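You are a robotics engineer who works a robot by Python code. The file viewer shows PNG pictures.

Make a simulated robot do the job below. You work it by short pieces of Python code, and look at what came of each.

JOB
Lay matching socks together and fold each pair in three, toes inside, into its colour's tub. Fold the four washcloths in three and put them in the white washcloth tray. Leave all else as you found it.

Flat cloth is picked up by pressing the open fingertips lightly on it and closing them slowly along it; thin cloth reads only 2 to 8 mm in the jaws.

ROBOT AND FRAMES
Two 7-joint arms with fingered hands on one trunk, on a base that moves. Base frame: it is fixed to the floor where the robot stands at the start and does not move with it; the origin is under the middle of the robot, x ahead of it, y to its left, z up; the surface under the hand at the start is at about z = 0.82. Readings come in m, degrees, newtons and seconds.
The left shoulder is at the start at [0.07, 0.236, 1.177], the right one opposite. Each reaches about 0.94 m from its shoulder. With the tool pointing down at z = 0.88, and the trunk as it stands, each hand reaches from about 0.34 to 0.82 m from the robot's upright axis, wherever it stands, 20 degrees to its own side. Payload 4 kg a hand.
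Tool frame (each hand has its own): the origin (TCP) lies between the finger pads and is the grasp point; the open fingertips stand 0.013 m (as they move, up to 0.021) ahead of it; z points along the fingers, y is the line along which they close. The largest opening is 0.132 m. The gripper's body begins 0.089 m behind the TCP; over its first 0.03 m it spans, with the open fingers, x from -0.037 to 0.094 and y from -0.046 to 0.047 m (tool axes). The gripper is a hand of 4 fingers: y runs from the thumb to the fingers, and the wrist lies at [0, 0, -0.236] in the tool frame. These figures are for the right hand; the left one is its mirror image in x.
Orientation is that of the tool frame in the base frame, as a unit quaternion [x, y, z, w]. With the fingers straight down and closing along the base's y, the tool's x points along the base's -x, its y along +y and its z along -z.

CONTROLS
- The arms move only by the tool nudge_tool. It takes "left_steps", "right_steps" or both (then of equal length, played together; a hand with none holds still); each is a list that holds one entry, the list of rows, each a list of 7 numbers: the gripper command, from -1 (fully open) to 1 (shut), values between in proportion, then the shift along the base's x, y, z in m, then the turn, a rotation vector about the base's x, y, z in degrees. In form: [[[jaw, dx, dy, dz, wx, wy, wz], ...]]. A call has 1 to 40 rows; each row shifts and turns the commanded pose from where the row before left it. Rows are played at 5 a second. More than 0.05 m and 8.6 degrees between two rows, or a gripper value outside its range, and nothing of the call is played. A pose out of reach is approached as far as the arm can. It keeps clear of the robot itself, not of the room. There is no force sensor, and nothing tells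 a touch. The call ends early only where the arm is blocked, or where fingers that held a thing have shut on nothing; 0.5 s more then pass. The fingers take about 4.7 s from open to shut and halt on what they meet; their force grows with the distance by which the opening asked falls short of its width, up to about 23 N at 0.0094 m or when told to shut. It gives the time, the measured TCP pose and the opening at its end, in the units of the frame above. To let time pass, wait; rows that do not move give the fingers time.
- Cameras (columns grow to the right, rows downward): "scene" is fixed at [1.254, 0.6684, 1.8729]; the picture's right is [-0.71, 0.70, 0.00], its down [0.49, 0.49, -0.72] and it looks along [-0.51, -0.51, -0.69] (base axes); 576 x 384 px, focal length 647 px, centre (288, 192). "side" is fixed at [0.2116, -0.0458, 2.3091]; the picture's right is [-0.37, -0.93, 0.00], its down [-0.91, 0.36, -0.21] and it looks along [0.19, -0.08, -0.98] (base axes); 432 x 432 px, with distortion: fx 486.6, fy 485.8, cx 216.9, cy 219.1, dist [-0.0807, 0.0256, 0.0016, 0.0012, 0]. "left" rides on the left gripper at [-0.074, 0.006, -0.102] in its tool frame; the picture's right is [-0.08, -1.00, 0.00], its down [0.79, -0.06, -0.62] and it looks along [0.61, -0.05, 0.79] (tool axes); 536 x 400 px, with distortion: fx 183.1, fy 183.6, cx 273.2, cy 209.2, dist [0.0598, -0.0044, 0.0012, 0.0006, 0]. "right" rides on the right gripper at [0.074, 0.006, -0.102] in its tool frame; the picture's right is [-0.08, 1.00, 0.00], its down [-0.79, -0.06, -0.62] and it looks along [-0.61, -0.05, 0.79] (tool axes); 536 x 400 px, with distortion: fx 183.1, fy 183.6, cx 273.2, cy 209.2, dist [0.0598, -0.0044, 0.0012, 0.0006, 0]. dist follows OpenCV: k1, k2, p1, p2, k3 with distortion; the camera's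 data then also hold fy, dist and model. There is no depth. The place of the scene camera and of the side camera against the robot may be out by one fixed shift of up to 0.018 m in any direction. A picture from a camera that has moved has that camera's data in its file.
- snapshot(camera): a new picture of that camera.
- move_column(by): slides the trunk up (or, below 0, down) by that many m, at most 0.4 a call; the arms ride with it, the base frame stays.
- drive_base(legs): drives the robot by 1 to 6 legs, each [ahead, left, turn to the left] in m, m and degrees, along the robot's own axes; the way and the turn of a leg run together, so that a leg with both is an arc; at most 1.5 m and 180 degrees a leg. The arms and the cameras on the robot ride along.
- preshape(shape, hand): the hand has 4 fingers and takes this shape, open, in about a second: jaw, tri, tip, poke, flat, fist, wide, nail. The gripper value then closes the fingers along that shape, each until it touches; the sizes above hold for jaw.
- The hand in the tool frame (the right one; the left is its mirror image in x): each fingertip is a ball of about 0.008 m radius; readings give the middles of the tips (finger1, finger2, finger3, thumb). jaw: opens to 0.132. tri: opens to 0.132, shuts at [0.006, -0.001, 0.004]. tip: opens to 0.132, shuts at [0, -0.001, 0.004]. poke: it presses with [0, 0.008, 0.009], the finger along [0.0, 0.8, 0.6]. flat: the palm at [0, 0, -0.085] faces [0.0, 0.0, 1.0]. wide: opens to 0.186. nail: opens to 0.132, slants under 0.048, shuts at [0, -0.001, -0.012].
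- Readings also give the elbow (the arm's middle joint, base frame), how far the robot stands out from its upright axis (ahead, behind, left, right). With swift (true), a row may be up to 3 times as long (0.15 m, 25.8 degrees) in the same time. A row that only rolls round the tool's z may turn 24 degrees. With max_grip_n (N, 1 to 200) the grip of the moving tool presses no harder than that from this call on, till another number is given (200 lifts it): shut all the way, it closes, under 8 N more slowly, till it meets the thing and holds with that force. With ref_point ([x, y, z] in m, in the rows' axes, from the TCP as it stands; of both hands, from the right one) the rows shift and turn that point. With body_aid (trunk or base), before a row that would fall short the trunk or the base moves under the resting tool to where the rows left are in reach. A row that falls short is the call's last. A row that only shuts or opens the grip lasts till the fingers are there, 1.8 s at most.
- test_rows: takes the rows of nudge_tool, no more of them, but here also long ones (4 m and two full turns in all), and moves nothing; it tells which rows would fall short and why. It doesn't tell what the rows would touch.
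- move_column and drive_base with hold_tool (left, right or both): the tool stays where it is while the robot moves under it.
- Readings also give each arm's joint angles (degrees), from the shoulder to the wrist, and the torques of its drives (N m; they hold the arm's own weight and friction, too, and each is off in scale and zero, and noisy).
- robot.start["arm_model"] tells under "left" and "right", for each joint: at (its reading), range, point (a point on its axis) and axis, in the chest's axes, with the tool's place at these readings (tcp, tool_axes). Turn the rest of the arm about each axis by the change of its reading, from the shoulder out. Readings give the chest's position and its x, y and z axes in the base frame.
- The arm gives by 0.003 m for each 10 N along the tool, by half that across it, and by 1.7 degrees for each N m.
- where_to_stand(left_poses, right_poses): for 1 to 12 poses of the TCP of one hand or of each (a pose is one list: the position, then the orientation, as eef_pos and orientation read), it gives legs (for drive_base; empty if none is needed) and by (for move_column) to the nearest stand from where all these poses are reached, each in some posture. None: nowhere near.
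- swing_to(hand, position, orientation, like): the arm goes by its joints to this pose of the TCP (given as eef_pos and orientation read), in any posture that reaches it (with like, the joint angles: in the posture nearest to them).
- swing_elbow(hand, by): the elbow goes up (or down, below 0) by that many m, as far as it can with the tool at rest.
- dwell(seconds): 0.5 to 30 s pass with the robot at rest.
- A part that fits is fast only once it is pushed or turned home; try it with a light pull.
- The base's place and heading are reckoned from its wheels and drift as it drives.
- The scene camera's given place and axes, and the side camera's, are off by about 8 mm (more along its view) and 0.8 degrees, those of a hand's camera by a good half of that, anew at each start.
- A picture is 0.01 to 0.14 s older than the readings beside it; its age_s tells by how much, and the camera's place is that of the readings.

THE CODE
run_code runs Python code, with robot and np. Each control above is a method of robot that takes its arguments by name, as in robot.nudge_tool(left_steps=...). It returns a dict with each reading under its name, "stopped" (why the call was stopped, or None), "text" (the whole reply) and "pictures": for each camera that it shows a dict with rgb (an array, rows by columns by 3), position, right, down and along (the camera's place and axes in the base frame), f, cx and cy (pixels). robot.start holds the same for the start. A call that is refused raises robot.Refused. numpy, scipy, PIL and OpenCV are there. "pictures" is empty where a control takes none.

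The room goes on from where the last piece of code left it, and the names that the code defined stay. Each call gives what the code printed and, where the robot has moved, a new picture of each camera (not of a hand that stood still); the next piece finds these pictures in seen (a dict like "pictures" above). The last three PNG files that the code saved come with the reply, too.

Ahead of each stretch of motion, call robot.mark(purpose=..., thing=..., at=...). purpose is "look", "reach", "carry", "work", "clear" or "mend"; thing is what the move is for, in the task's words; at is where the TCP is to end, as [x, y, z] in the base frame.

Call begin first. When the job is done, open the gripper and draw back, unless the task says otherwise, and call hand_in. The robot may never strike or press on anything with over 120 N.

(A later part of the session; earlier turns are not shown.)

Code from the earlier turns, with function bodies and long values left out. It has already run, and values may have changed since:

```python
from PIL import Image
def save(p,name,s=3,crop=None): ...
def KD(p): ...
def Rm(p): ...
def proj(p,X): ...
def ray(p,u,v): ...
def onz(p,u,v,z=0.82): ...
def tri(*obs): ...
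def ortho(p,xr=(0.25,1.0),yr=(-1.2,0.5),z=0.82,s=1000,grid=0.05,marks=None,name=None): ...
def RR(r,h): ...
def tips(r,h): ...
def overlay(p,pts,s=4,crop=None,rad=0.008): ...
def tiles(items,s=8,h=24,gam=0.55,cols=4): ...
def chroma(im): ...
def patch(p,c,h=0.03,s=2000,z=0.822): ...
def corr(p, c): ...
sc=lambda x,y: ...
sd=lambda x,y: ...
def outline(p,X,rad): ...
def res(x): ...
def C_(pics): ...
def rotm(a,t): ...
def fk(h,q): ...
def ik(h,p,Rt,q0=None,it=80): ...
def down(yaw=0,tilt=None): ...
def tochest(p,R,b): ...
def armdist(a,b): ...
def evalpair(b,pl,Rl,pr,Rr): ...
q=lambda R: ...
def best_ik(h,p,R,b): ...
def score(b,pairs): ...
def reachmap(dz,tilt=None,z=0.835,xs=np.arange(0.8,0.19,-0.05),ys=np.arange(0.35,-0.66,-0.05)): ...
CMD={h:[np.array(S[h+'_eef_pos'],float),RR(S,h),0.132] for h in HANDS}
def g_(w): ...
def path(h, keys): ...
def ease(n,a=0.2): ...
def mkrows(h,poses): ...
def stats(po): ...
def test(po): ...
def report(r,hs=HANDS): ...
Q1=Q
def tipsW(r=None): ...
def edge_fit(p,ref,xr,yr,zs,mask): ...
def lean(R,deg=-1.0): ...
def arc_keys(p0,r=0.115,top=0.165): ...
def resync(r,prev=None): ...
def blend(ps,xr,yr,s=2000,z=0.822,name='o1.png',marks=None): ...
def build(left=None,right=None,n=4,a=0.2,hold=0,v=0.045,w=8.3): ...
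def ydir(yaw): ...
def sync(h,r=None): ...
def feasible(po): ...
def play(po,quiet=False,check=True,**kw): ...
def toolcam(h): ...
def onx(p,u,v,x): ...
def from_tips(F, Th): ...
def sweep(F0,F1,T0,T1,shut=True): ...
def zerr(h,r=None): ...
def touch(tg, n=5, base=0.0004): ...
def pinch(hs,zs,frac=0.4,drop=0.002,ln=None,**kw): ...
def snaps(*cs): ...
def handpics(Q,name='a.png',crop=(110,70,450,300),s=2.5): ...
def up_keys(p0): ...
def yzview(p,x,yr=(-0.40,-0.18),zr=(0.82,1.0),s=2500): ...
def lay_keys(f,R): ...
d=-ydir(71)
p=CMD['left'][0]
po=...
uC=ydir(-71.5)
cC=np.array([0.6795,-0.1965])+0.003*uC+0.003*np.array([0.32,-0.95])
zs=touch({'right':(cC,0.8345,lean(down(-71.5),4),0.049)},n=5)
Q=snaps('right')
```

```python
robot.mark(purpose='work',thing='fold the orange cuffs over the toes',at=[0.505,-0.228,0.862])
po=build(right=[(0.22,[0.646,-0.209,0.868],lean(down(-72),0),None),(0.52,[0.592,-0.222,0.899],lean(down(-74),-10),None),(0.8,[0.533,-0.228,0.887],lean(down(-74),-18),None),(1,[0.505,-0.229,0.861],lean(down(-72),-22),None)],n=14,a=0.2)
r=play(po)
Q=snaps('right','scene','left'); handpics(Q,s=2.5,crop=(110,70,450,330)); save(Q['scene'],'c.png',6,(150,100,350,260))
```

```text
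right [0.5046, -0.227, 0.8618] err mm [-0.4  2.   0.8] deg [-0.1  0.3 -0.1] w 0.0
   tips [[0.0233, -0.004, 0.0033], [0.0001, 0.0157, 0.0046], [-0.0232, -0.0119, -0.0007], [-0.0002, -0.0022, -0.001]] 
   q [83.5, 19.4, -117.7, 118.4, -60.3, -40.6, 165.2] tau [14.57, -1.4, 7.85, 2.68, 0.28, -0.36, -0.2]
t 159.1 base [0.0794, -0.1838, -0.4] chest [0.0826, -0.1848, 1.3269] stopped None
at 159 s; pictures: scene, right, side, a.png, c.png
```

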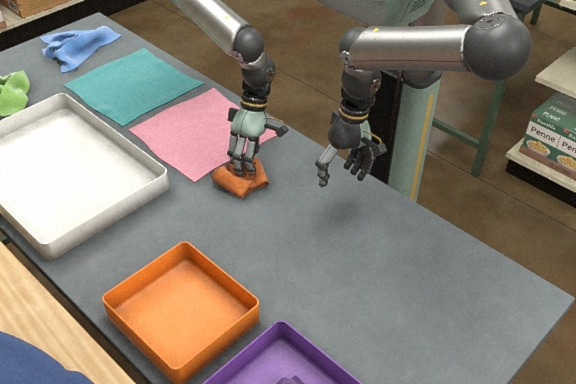

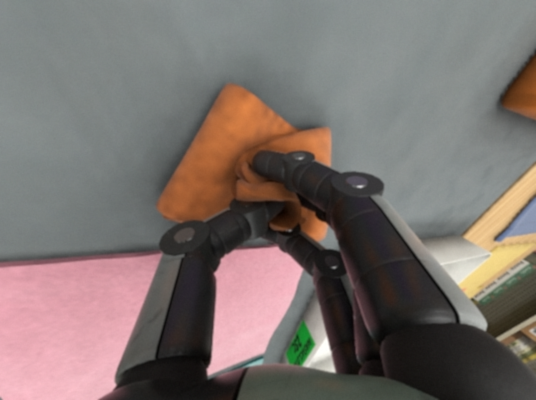

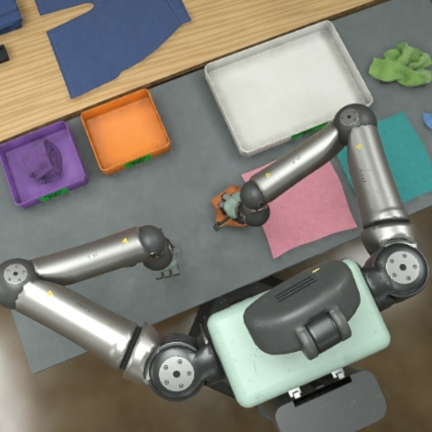

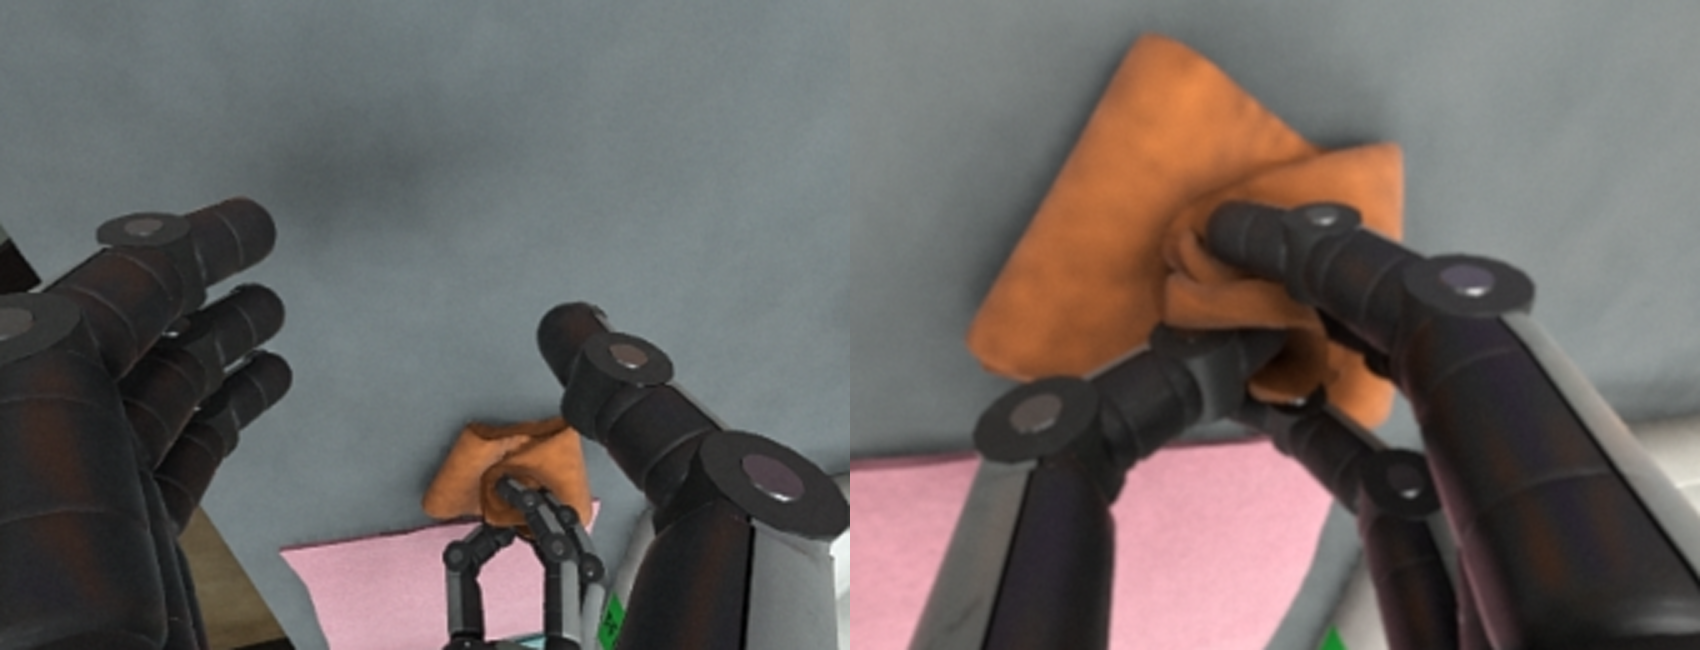

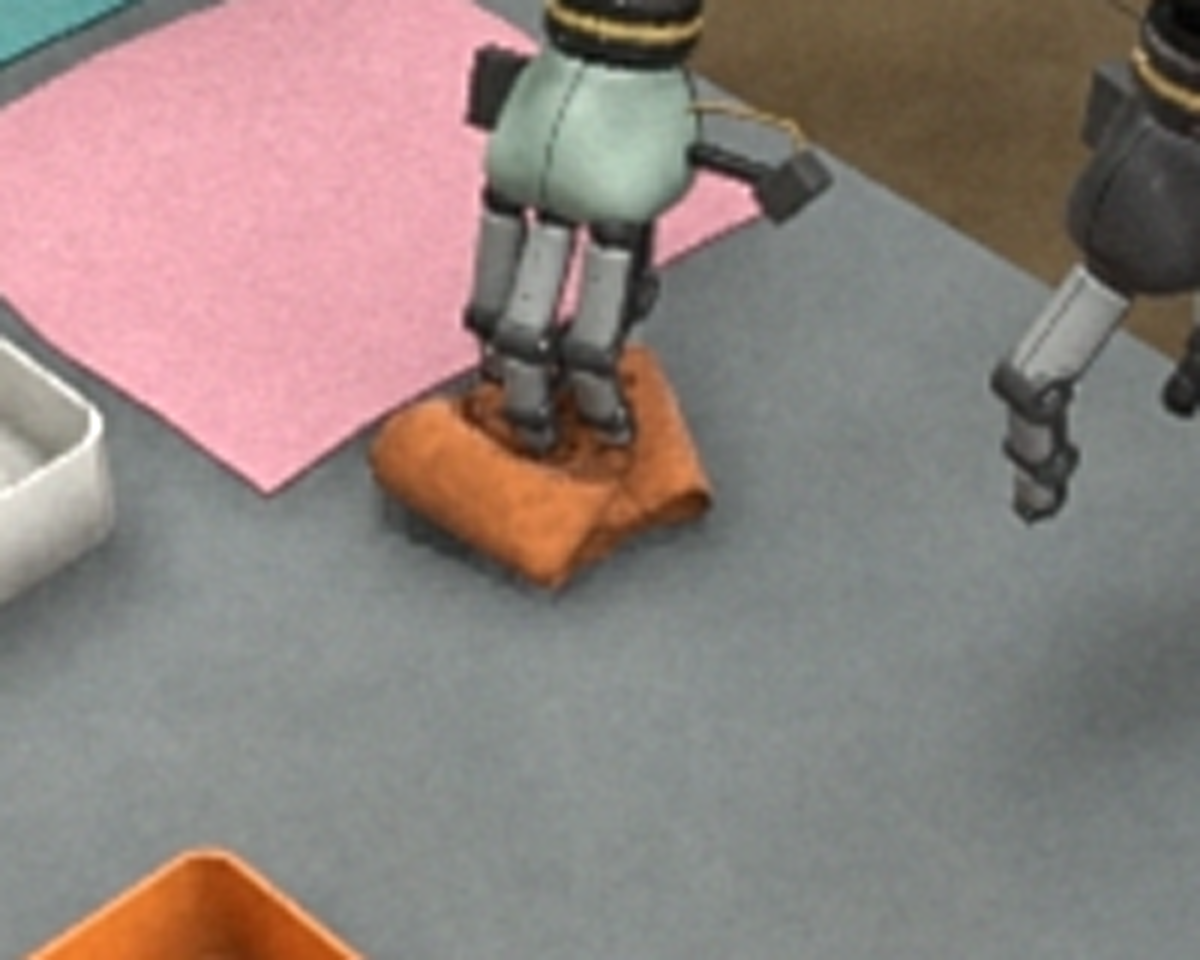

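```python
po=build(right=[(0.35,[0.497,-0.230,0.860],lean(down(-71),-6),0.028),(0.8,[0.44,-0.233,0.858],lean(down(-66),4),0.04),(1,[0.435,-0.24,0.90],lean(down(-60),2),0.045)],n=15,a=0.15)
r=play(po,quiet=True)
robot.mark(purpose='reach',thing='folded orange pair',at=[0.46,-0.22,0.842])
po=build(right=[(0.4,[0.46,-0.33,0.94],down(-45),None),(1,[0.50,-0.47,0.96],down(-10),None)],
         left=[(0.2,[0.43,0.0,0.94],None,None),(1,[0.455,-0.20,0.90],lean(down(72),14),0.075)],n=11,a=0.2)
r=play(po)
Q=snaps('left','scene'); handpics(Q,s=3.5,crop=(110,60,450,300)); save(Q['scene'],'c.png',6,(150,100,350,260))
blend([Q['left'],Q['scene']],(0.38,0.62),(-0.34,-0.12),3300,z=0.835,marks=tipsW())
```

```text
left [0.4554, -0.1983, 0.8999] err mm [ 0.4  1.7 -0.1] deg [ 0.2 -0.  -0. ] w 0.0741
   tips [[-0.0228, 0.0441, 0.0051], [-0.0001, 0.0452, 0.0053], [0.0233, 0.0451, 0.0057], [0.0001, -0.047, 0.0038]] 
   q [90.8, 6.2, -115.3, 120.0, -68.7, -25.7, 4.2] tau [16.37, 0.79, 7.79, 1.44, 0.13, -0.27, -0.1]
right [0.4999, -0.4692, 0.9604] err mm [-0.1  0.8  0.4] deg [-0.  -0.1  0.1] w 0.0441
   tips [[0.0227, 0.0299, 0.0052], [0.0009, 0.0309, 0.0051], [-0.0225, 0.0299, 0.0044], [-0.0003, -0.032, 0.0022]] 
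   q [103.7, 56.3, -117.8, 123.1, -72.1, -2.7, 74.0] tau [13.08, -2.96, 8.51, 1.14, 0.17, -0.24, -0.15]
t 165.8 base [0.0794, -0.1838, -0.4] chest [0.0826, -0.1872, 1.3272] stopped None
at 166 s; pictures: scene, right, left, side, a.png, c.png, o1.png
```

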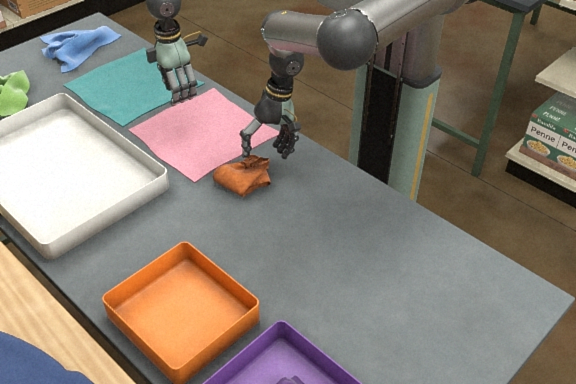

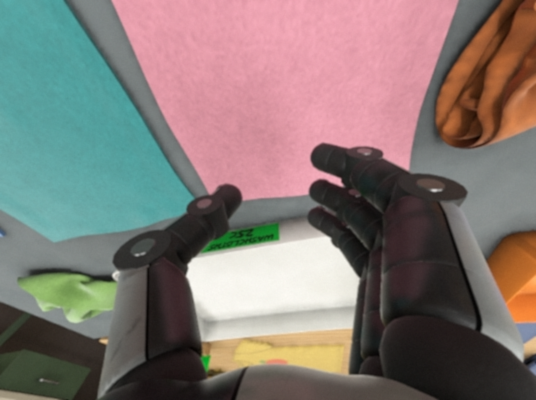

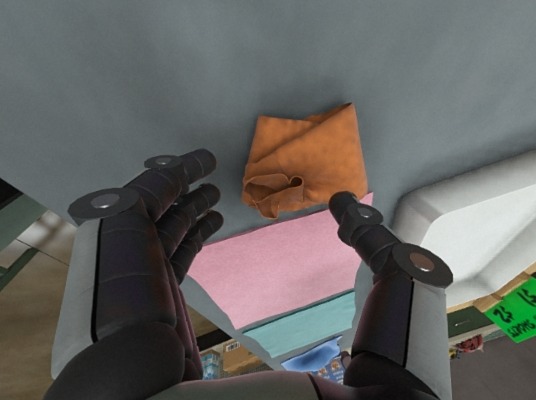

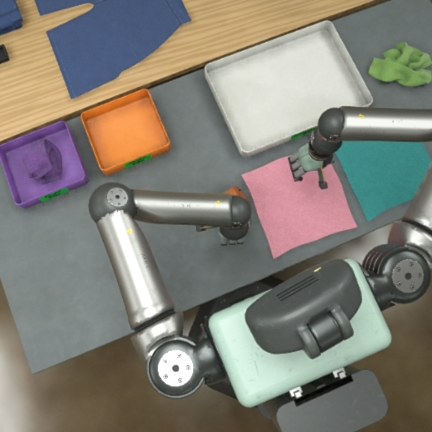

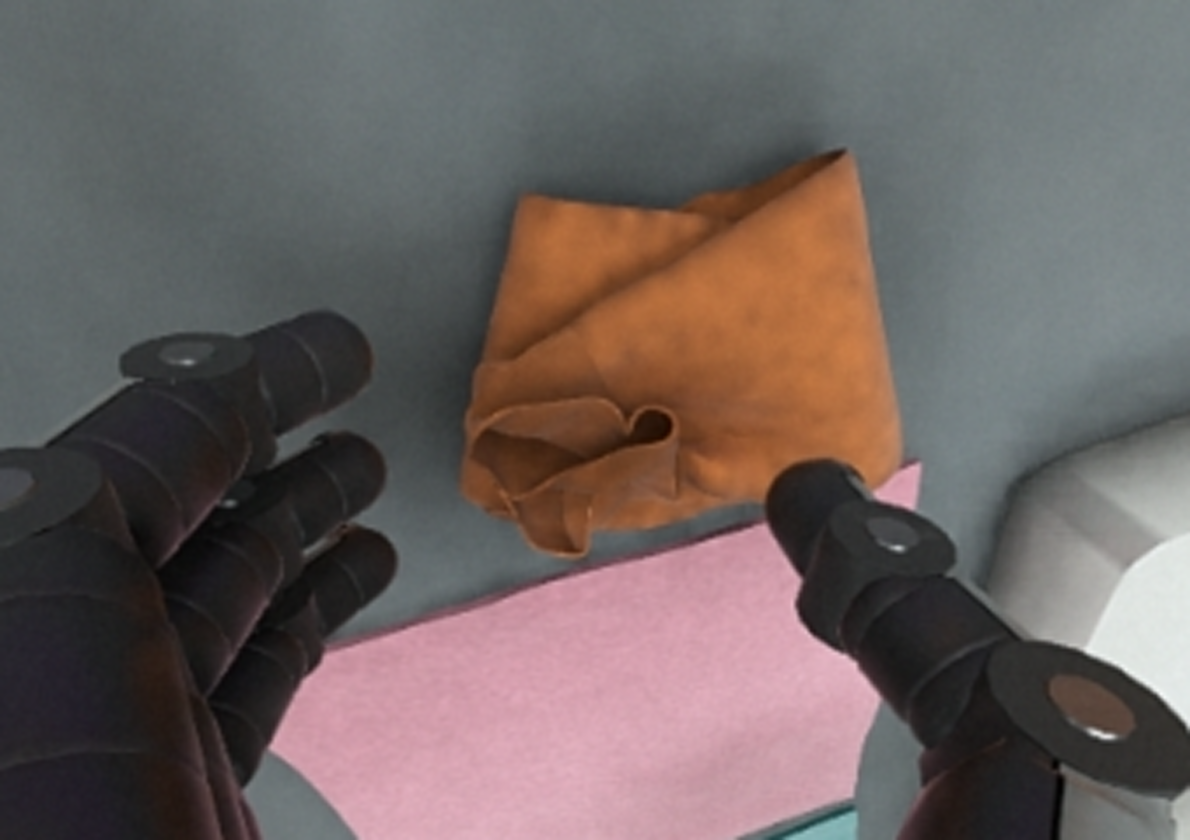

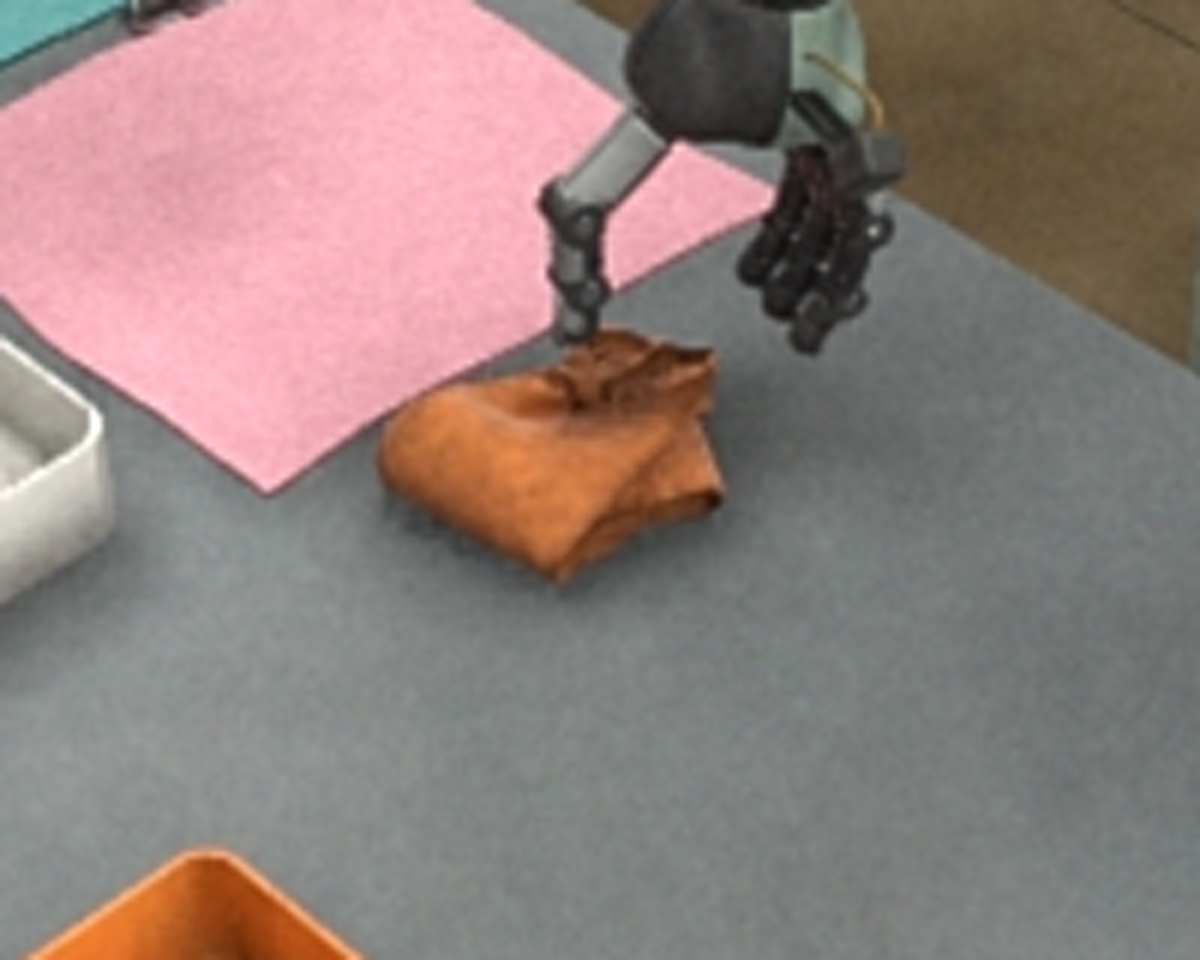

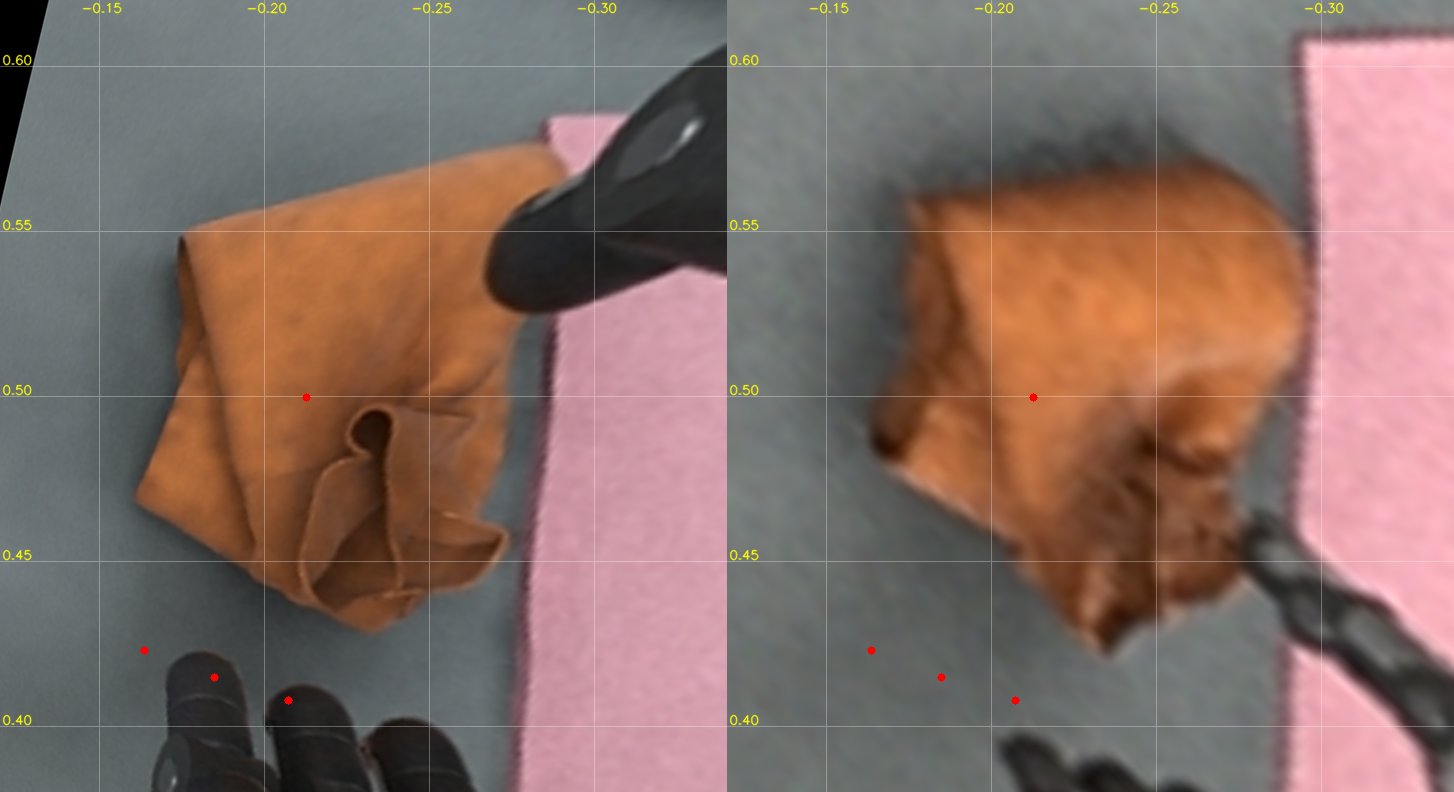

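```python
ub=ydir(70)
Th0=np.array([0.506,-0.231,0.850]); F0=np.r_[Th0[:2]+0.09*ub,0.8262]
p,R,w=from_tips(F0,Th0)
r=play(build(left=[(0.5,p+[0,0,0.03],R,w),(1,p,R,w)],n=7,a=0.3))
Th1=np.array([0.484,-0.223,0.8435]); F1=np.r_[Th1[:2]+0.023*ub,0.8266]
r=play(build(left=sweep(F0,F1,Th0,Th1),n=14,a=0,hold=2))
robot.mark(purpose='carry',thing='folded orange pair to the orange tub',at=[0.83,-0.012,0.856])
r=play(build(left=[(1,[0.485,-0.218,0.905],lean(down(76),42),None)],n=7,a=0.3))
Q=snaps('left','scene','right'); handpics(Q,s=2.5,crop=(110,40,536,300)); save(Q['scene'],'c.png',6,(150,80,350,240))
```

```text
left [0.4633, -0.2132, 0.8431] err mm [1.2 1.8 1.1] deg [0.4 0.  0.3] w 0.0749
   tips [[-0.0225, 0.0464, 0.0056], [0.0002, 0.047, 0.0049], [0.0233, 0.0451, 0.0057], [0.0001, -0.047, 0.0038]] 
   q [84.8, 3.6, -120.0, 110.7, -62.2, -29.0, -4.7] tau [16.0, -0.13, 7.29, 1.2, 0.25, -0.17, -0.13]
t 167.7 base [0.0795, -0.1838, -0.4] chest [0.0824, -0.1874, 1.3277] stopped None
left [0.4707, -0.216, 0.8388] err mm [0.2 2.1 0.6] deg [ 0.   0.2 -0. ] w 0.0132
   tips [[-0.0231, 0.0121, 0.0041], [-0.0004, 0.0149, 0.0046], [0.0226, 0.0119, 0.0042], [-0.0005, -0.0101, 0.0011]] 
   q [80.9, 1.3, -127.1, 115.9, -60.4, -56.9, 2.3] tau [16.12, -0.62, 6.89, 2.94, -0.03, -0.44, -0.06]
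t 171.4 base [0.0794, -0.1838, -0.4] chest [0.0823, -0.1875, 1.3277] stopped None
left [0.485, -0.2163, 0.905] err mm [0.  1.7 0. ] deg [0.2 0.1 0.1] w 0.0076
   tips [[-0.023, 0.0091, 0.0041], [0.0006, 0.0139, 0.0057], [0.0228, 0.0093, 0.0043], [0.0003, -0.0104, 0.0033]] 
   q [90.3, -13.0, -129.0, 121.3, -84.1, -54.5, 43.1] tau [14.67, 0.5, 6.09, 1.92, -0.66, -0.5, -0.13]
t 174.2 base [0.0794, -0.1838, -0.4] chest [0.0825, -0.1877, 1.3266] stopped None
at 174 s; pictures: scene, left, side, c.png
```

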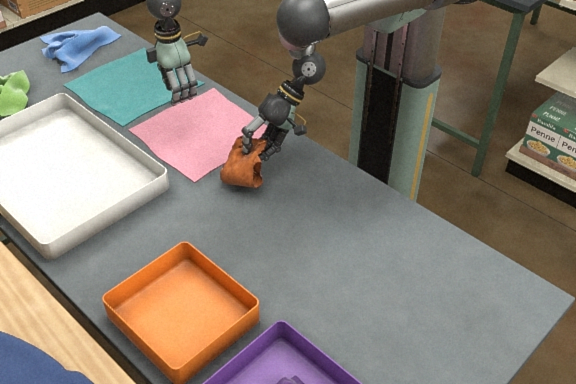

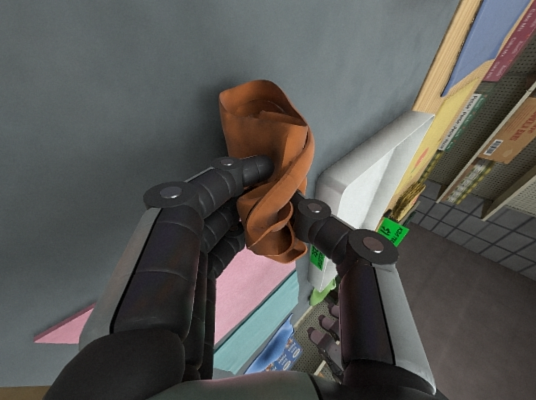

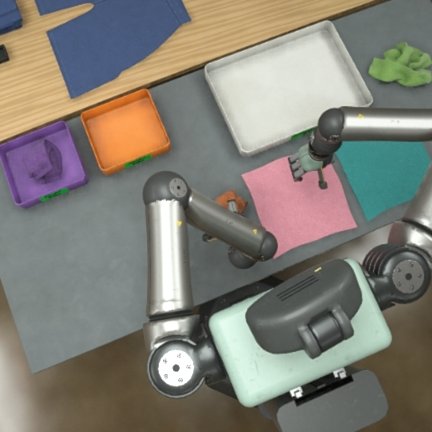

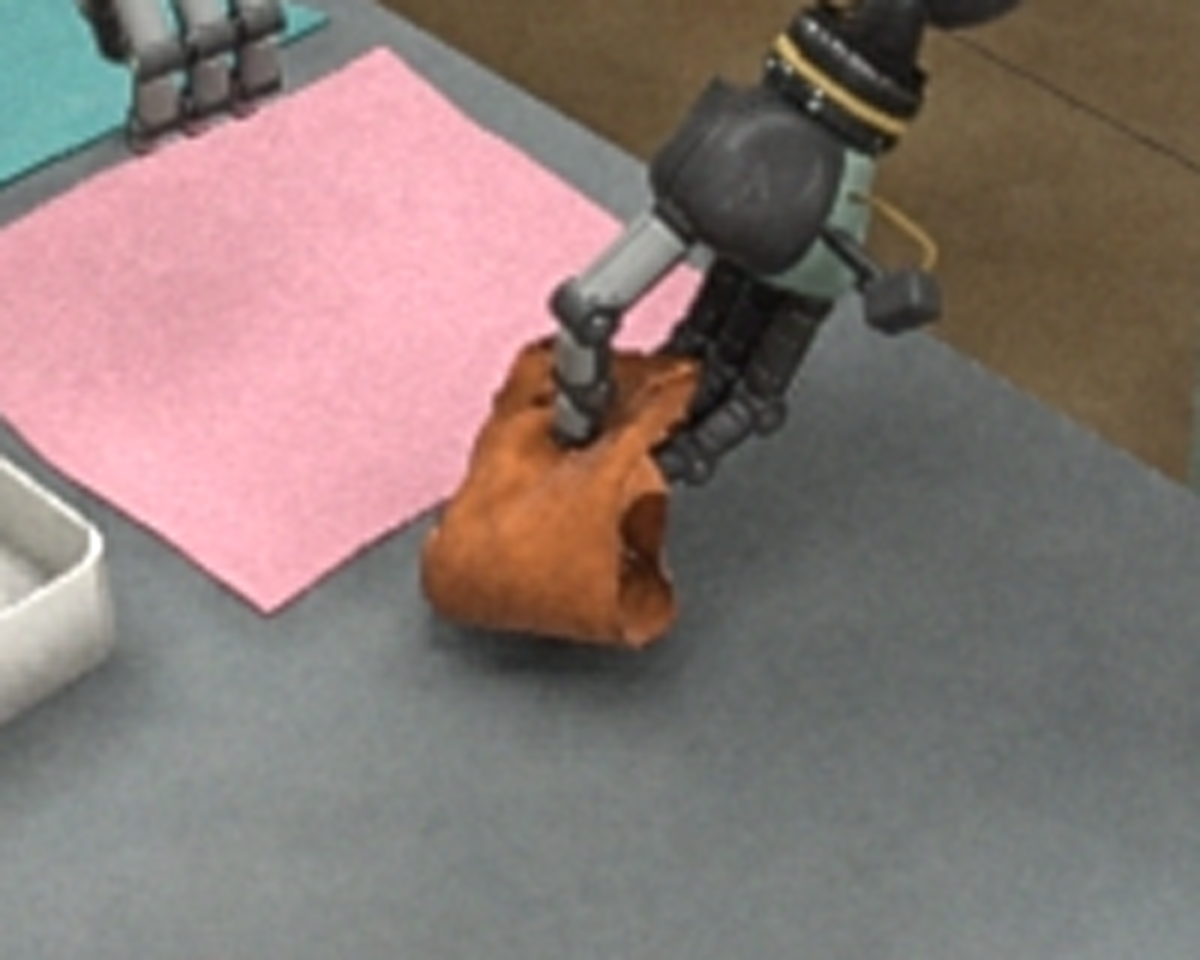

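```python
y=-0.012
po=build(left=[(0.2,[0.58,-0.16,0.97],lean(down(80),40),None),(0.52,[0.82,y-0.02,0.975],lean(down(84),42),None),(0.72,[0.886,y,0.925],lean(down(85),42),None),(0.88,[0.86,y,0.88],lean(down(85),36),None),(1,[0.838,y,0.855],lean(down(85),30),None)],n=24,a=0.15)
stats(po)
r=play(po)
robot.mark(purpose='clear',thing='folded orange pair',at=[0.80,y,0.94])
po=build(left=[(0.45,[0.832,y,0.860],lean(down(85),23),0.04),(0.75,[0.824,y,0.895],lean(down(85),22),0.048),(1,[0.80,y,0.94],lean(down(86),20),0.05)],n=15,a=0.12)
r=play(po)
Q=snaps('left','scene'); handpics(Q,s=3.5,crop=(110,20,450,300)); save(Q['scene'],'c.png',6,(80,220,280,384))
```

```text
left 27 rows, max step 0.043 m 2.1 deg
left [0.8375, -0.0103, 0.855] err mm [-0.5  1.7  0. ] deg [-0.   0.1  0. ] w 0.0078
   tips [[-0.0232, 0.0094, 0.0033], [0.0006, 0.0139, 0.0057], [0.0228, 0.0087, 0.0041], [-0.0004, -0.0109, 0.0022]] 
   q [84.6, 20.8, -121.7, 62.5, -34.9, -10.1, -48.4] tau [24.69, 0.81, 7.13, -1.56, 0.81, -0.36, -0.04]
t 180.0 base [0.0795, -0.1838, -0.4] chest [0.0838, -0.1864, 1.3249] stopped None
left [0.7994, -0.0097, 0.9394] err mm [-0.6  2.3 -0.6] deg [-0.1 -0.  -0.1] w 0.0487
   tips [[-0.023, 0.0323, 0.0039], [-0.0008, 0.0329, 0.0056], [0.0233, 0.0334, 0.0053], [0.0003, -0.0342, 0.0048]] 
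   q [94.8, 23.8, -117.3, 71.0, -53.0, -2.3, -43.7] tau [23.34, -0.06, 7.84, -1.92, 0.52, -0.13, -0.11]
t 183.3 base [0.0794, -0.1838, -0.4] chest [0.0836, -0.1864, 1.3249] stopped None
at 183 s; pictures: scene, left, side, a.png, c.png
```

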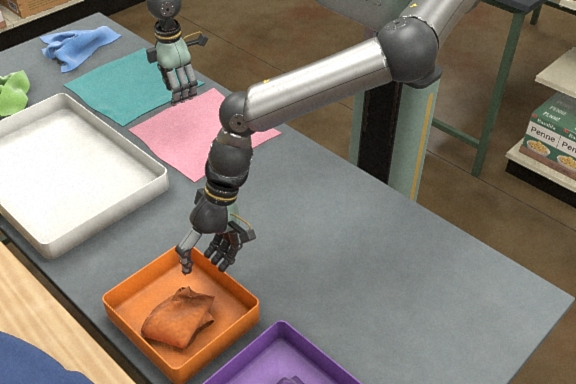

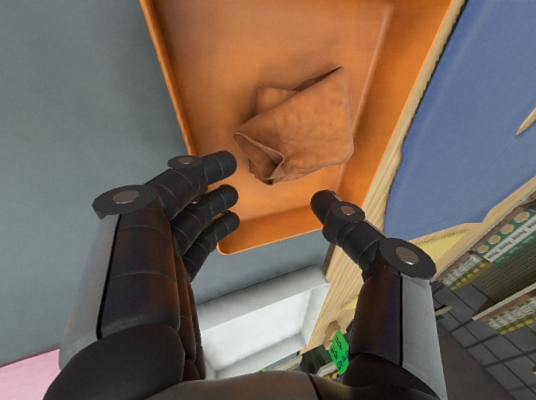

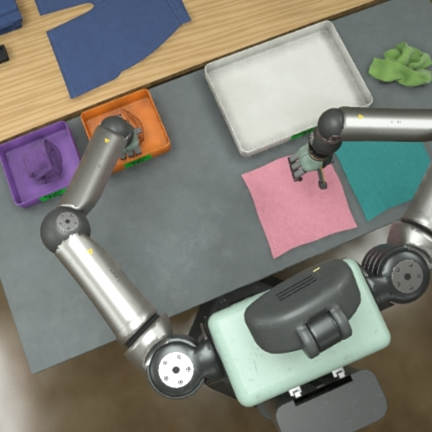

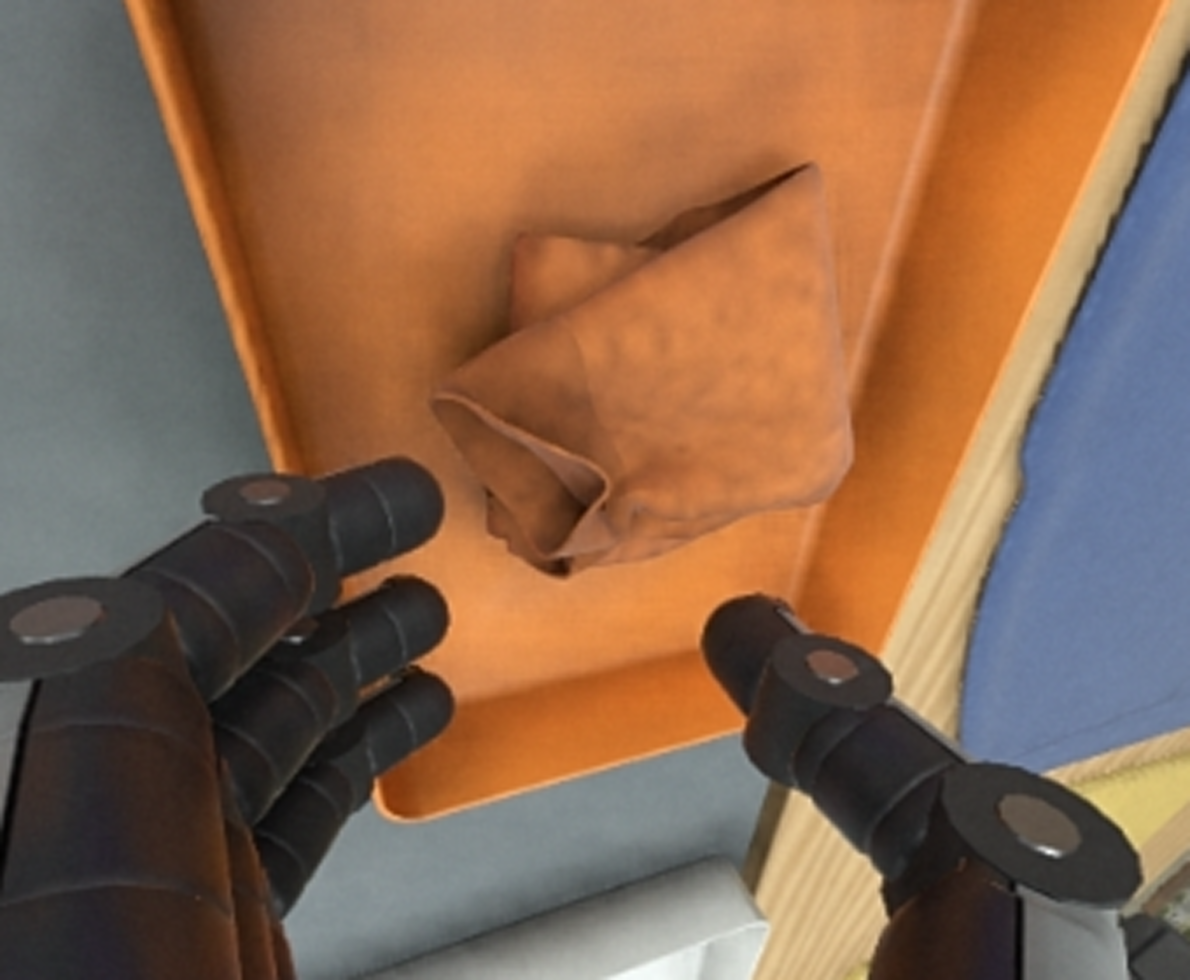

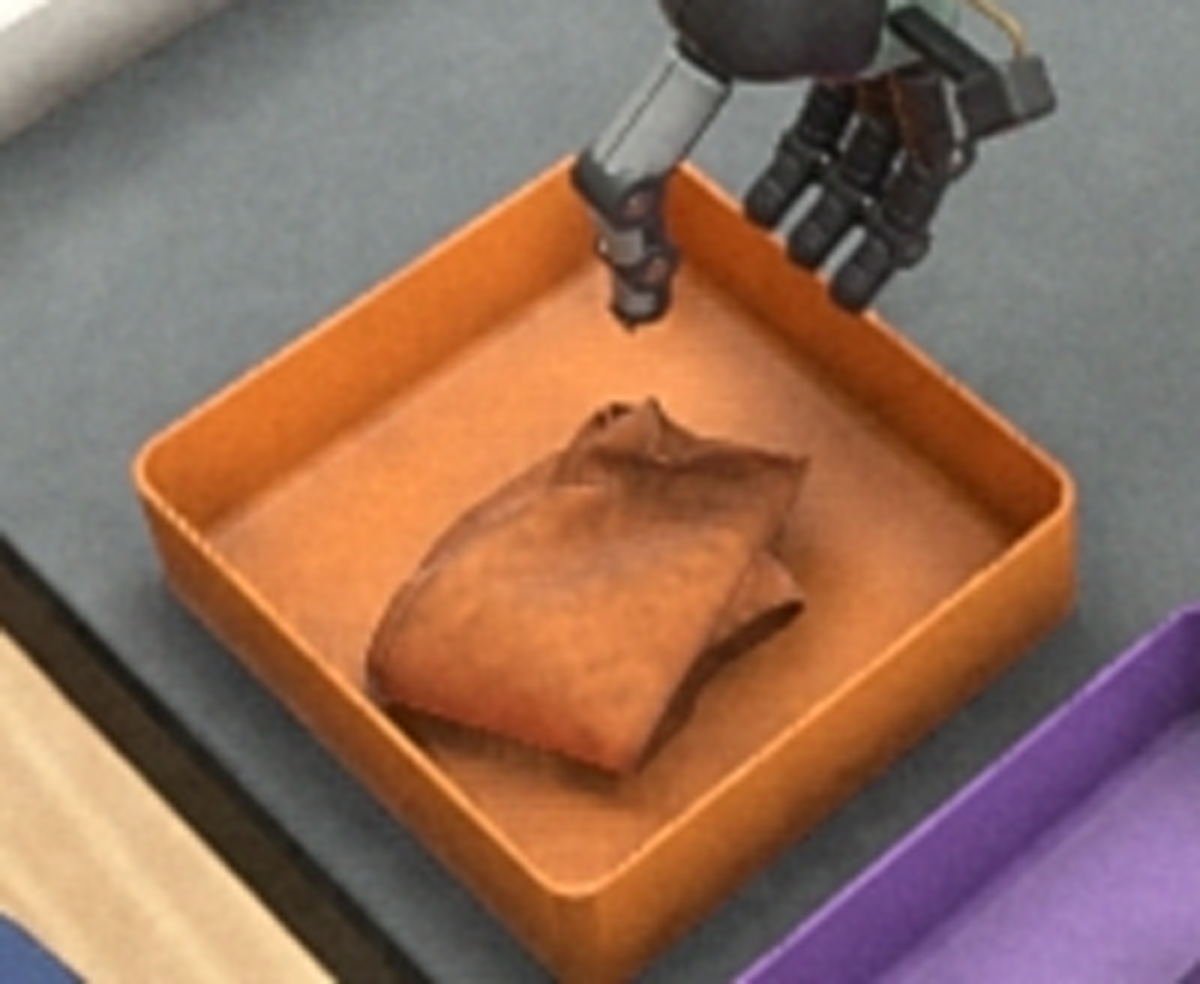

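```python
Qn=snaps('scene','side','right')
a=ortho(Q1['side'],(0.27,0.66),(-0.95,-0.25),0.822,2200);b=ortho(Q1['scene'],(0.27,0.66),(-0.95,-0.25),0.822,2200)
Image.fromarray(a).save('o1.png')
Image.fromarray(ortho(Q1['side'],(0.6,1.03),(-0.85,-0.28),0.875,2200)).save('o2.png')
Image.fromarray(ortho(Q1['scene'],(0.6,1.03),(-0.85,-0.28),0.875,2200)).save('o3.png')
```

```text
at 183 s; pictures: o1.png, o2.png, o3.png
```

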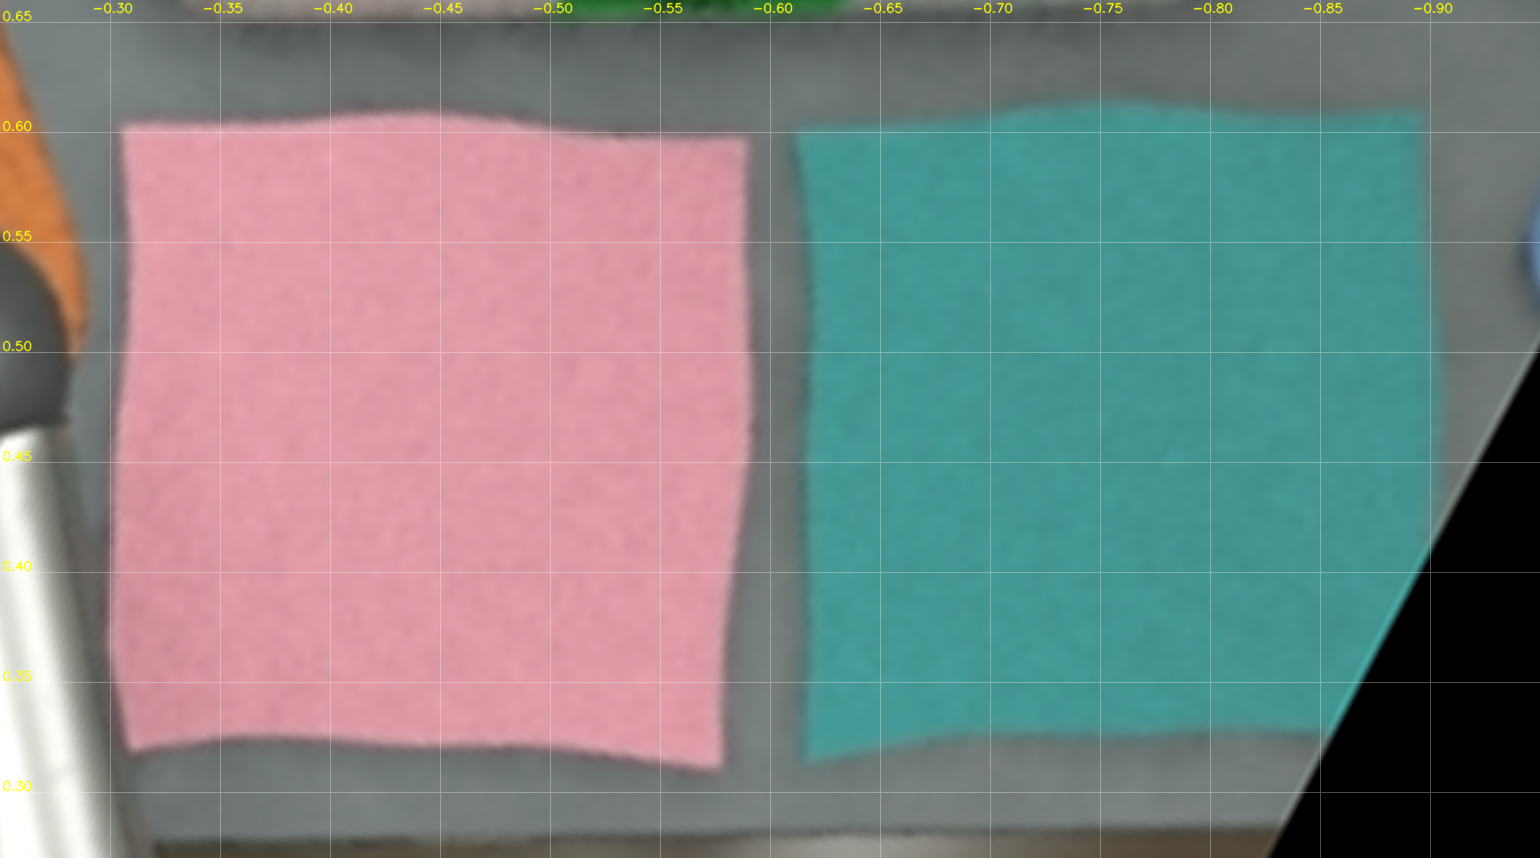

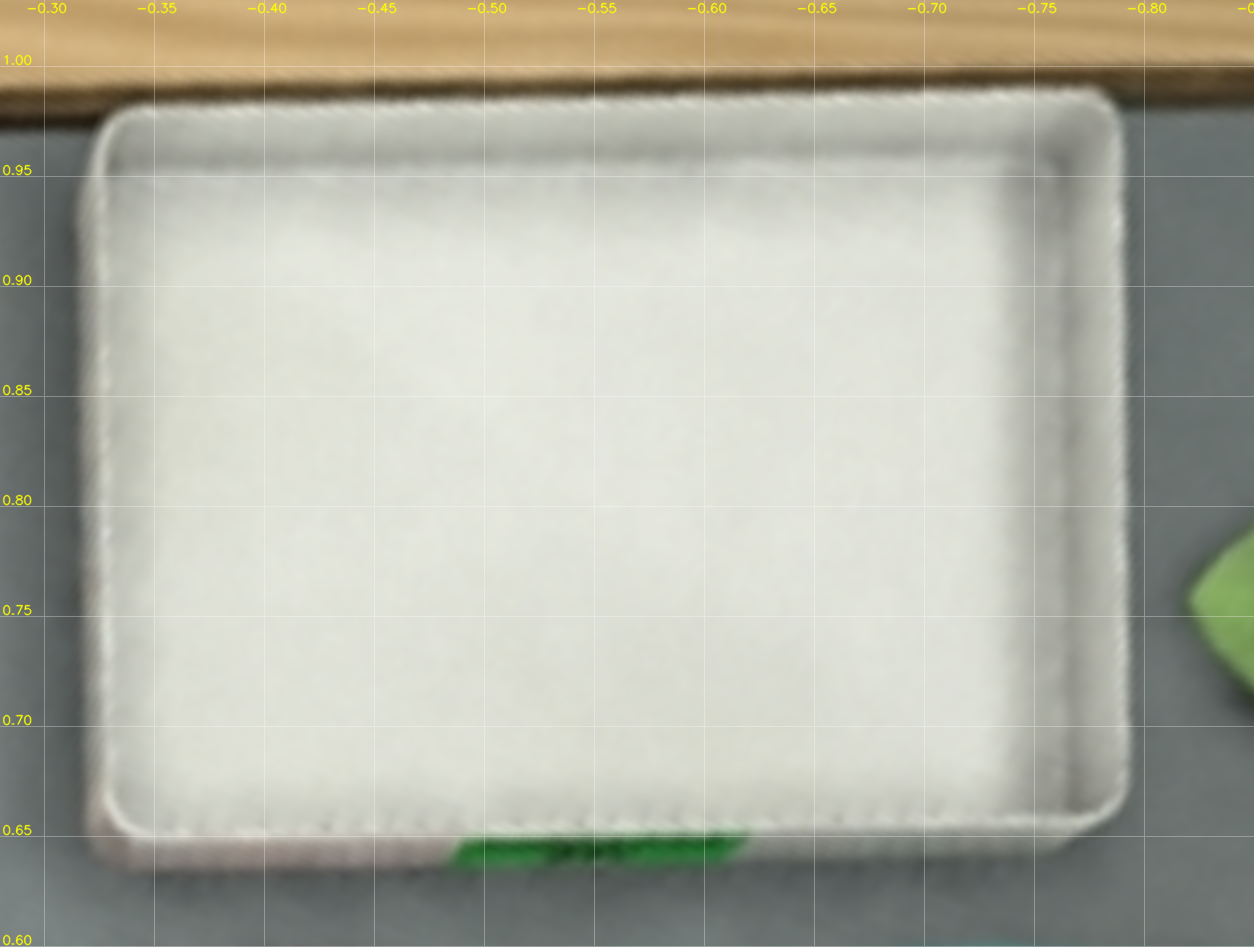

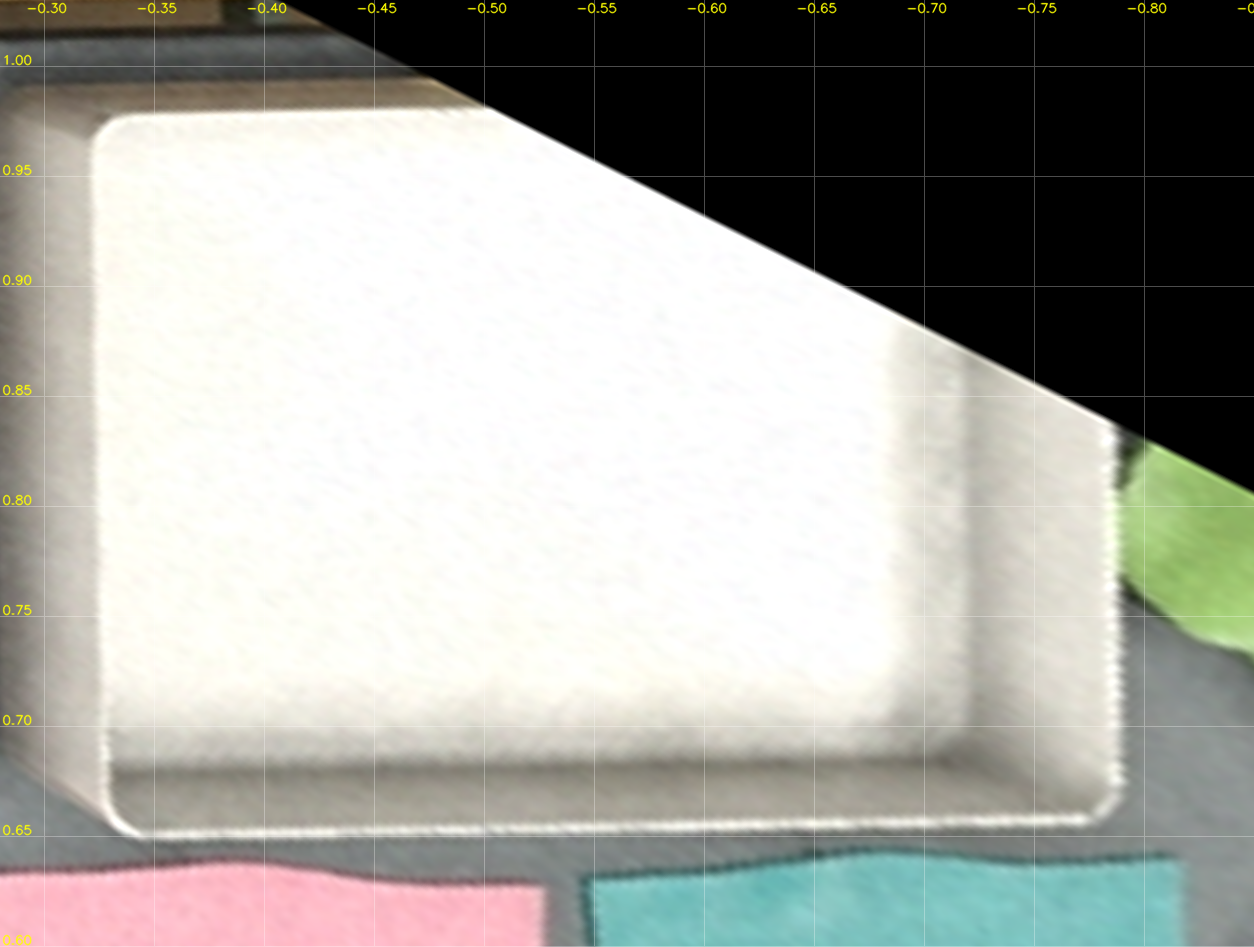

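```python
robot.mark(purpose='reach',thing='pink washcloth (near edge)',at=[0.33,-0.445,0.833])
r=robot.drive_base(legs=[[0,-0.28,0]]); LAST=r; resync(r); print(r['robot x, y, heading'])
W=0.032
pl=np.array([0.330,-0.343]); pr=np.array([0.326,-0.545])
po=build(left=[(0.5,[0.52,-0.30,0.95],lean(down(88),10),W),(0.87,[pl[0]+0.015,pl[1],0.885],lean(down(90),2),W),(1,[*pl,0.858],None,W)],
         right=[(0.5,[0.42,-0.64,0.94],down(45),W),(0.9,[pr[0]+0.005,pr[1]-0.005,0.88],lean(down(88),2),W),(1,[*pr,0.858],lean(down(90),2),W)],n=16,a=0.18)
stats(po)
r=play(po)
Q=snaps('left','right')
blend([Q['left'],Q['right']],(0.26,0.45),(-0.63,-0.26),2300,marks=tipsW())
```

```text
[0.0802, -0.4648, -0.4]
left 17 rows, max step 0.044 m 1.6 deg
right 17 rows, max step 0.030 m 7.9 deg
left [0.33, -0.3423, 0.8585] err mm [0.  0.7 0.5] deg [-0.3  0.1 -0. ] w 0.032
   tips [[-0.0222, 0.0241, 0.0046], [0.0002, 0.0243, 0.0048], [0.0233, 0.0237, 0.006], [-0.0007, -0.0254, 0.0024]] 
   q [82.4, 22.7, -123.2, 137.6, -69.9, -33.1, 22.0] tau [14.26, 0.15, 5.51, 4.05, 0.07, 0.05, -0.08]
right [0.3259, -0.5448, 0.8577] err mm [-0.1  0.2 -0.3] deg [0.  0.1 0. ] w 0.0335
   tips [[0.0228, 0.0248, 0.0051], [-0.0002, 0.0243, 0.0053], [-0.0223, 0.0238, 0.0057], [0.0003, -0.0258, 0.0036]] 
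   q [85.1, 10.5, -124.0, 133.8, -67.8, -29.0, 29.1] tau [13.62, -0.47, 6.06, 3.81, 0.07, -0.13, -0.2]
t 190.5 base [0.0802, -0.4648, -0.3] chest [0.0806, -0.4646, 1.325] stopped None
at 190 s; pictures: scene, right, left, side, o1.png
```

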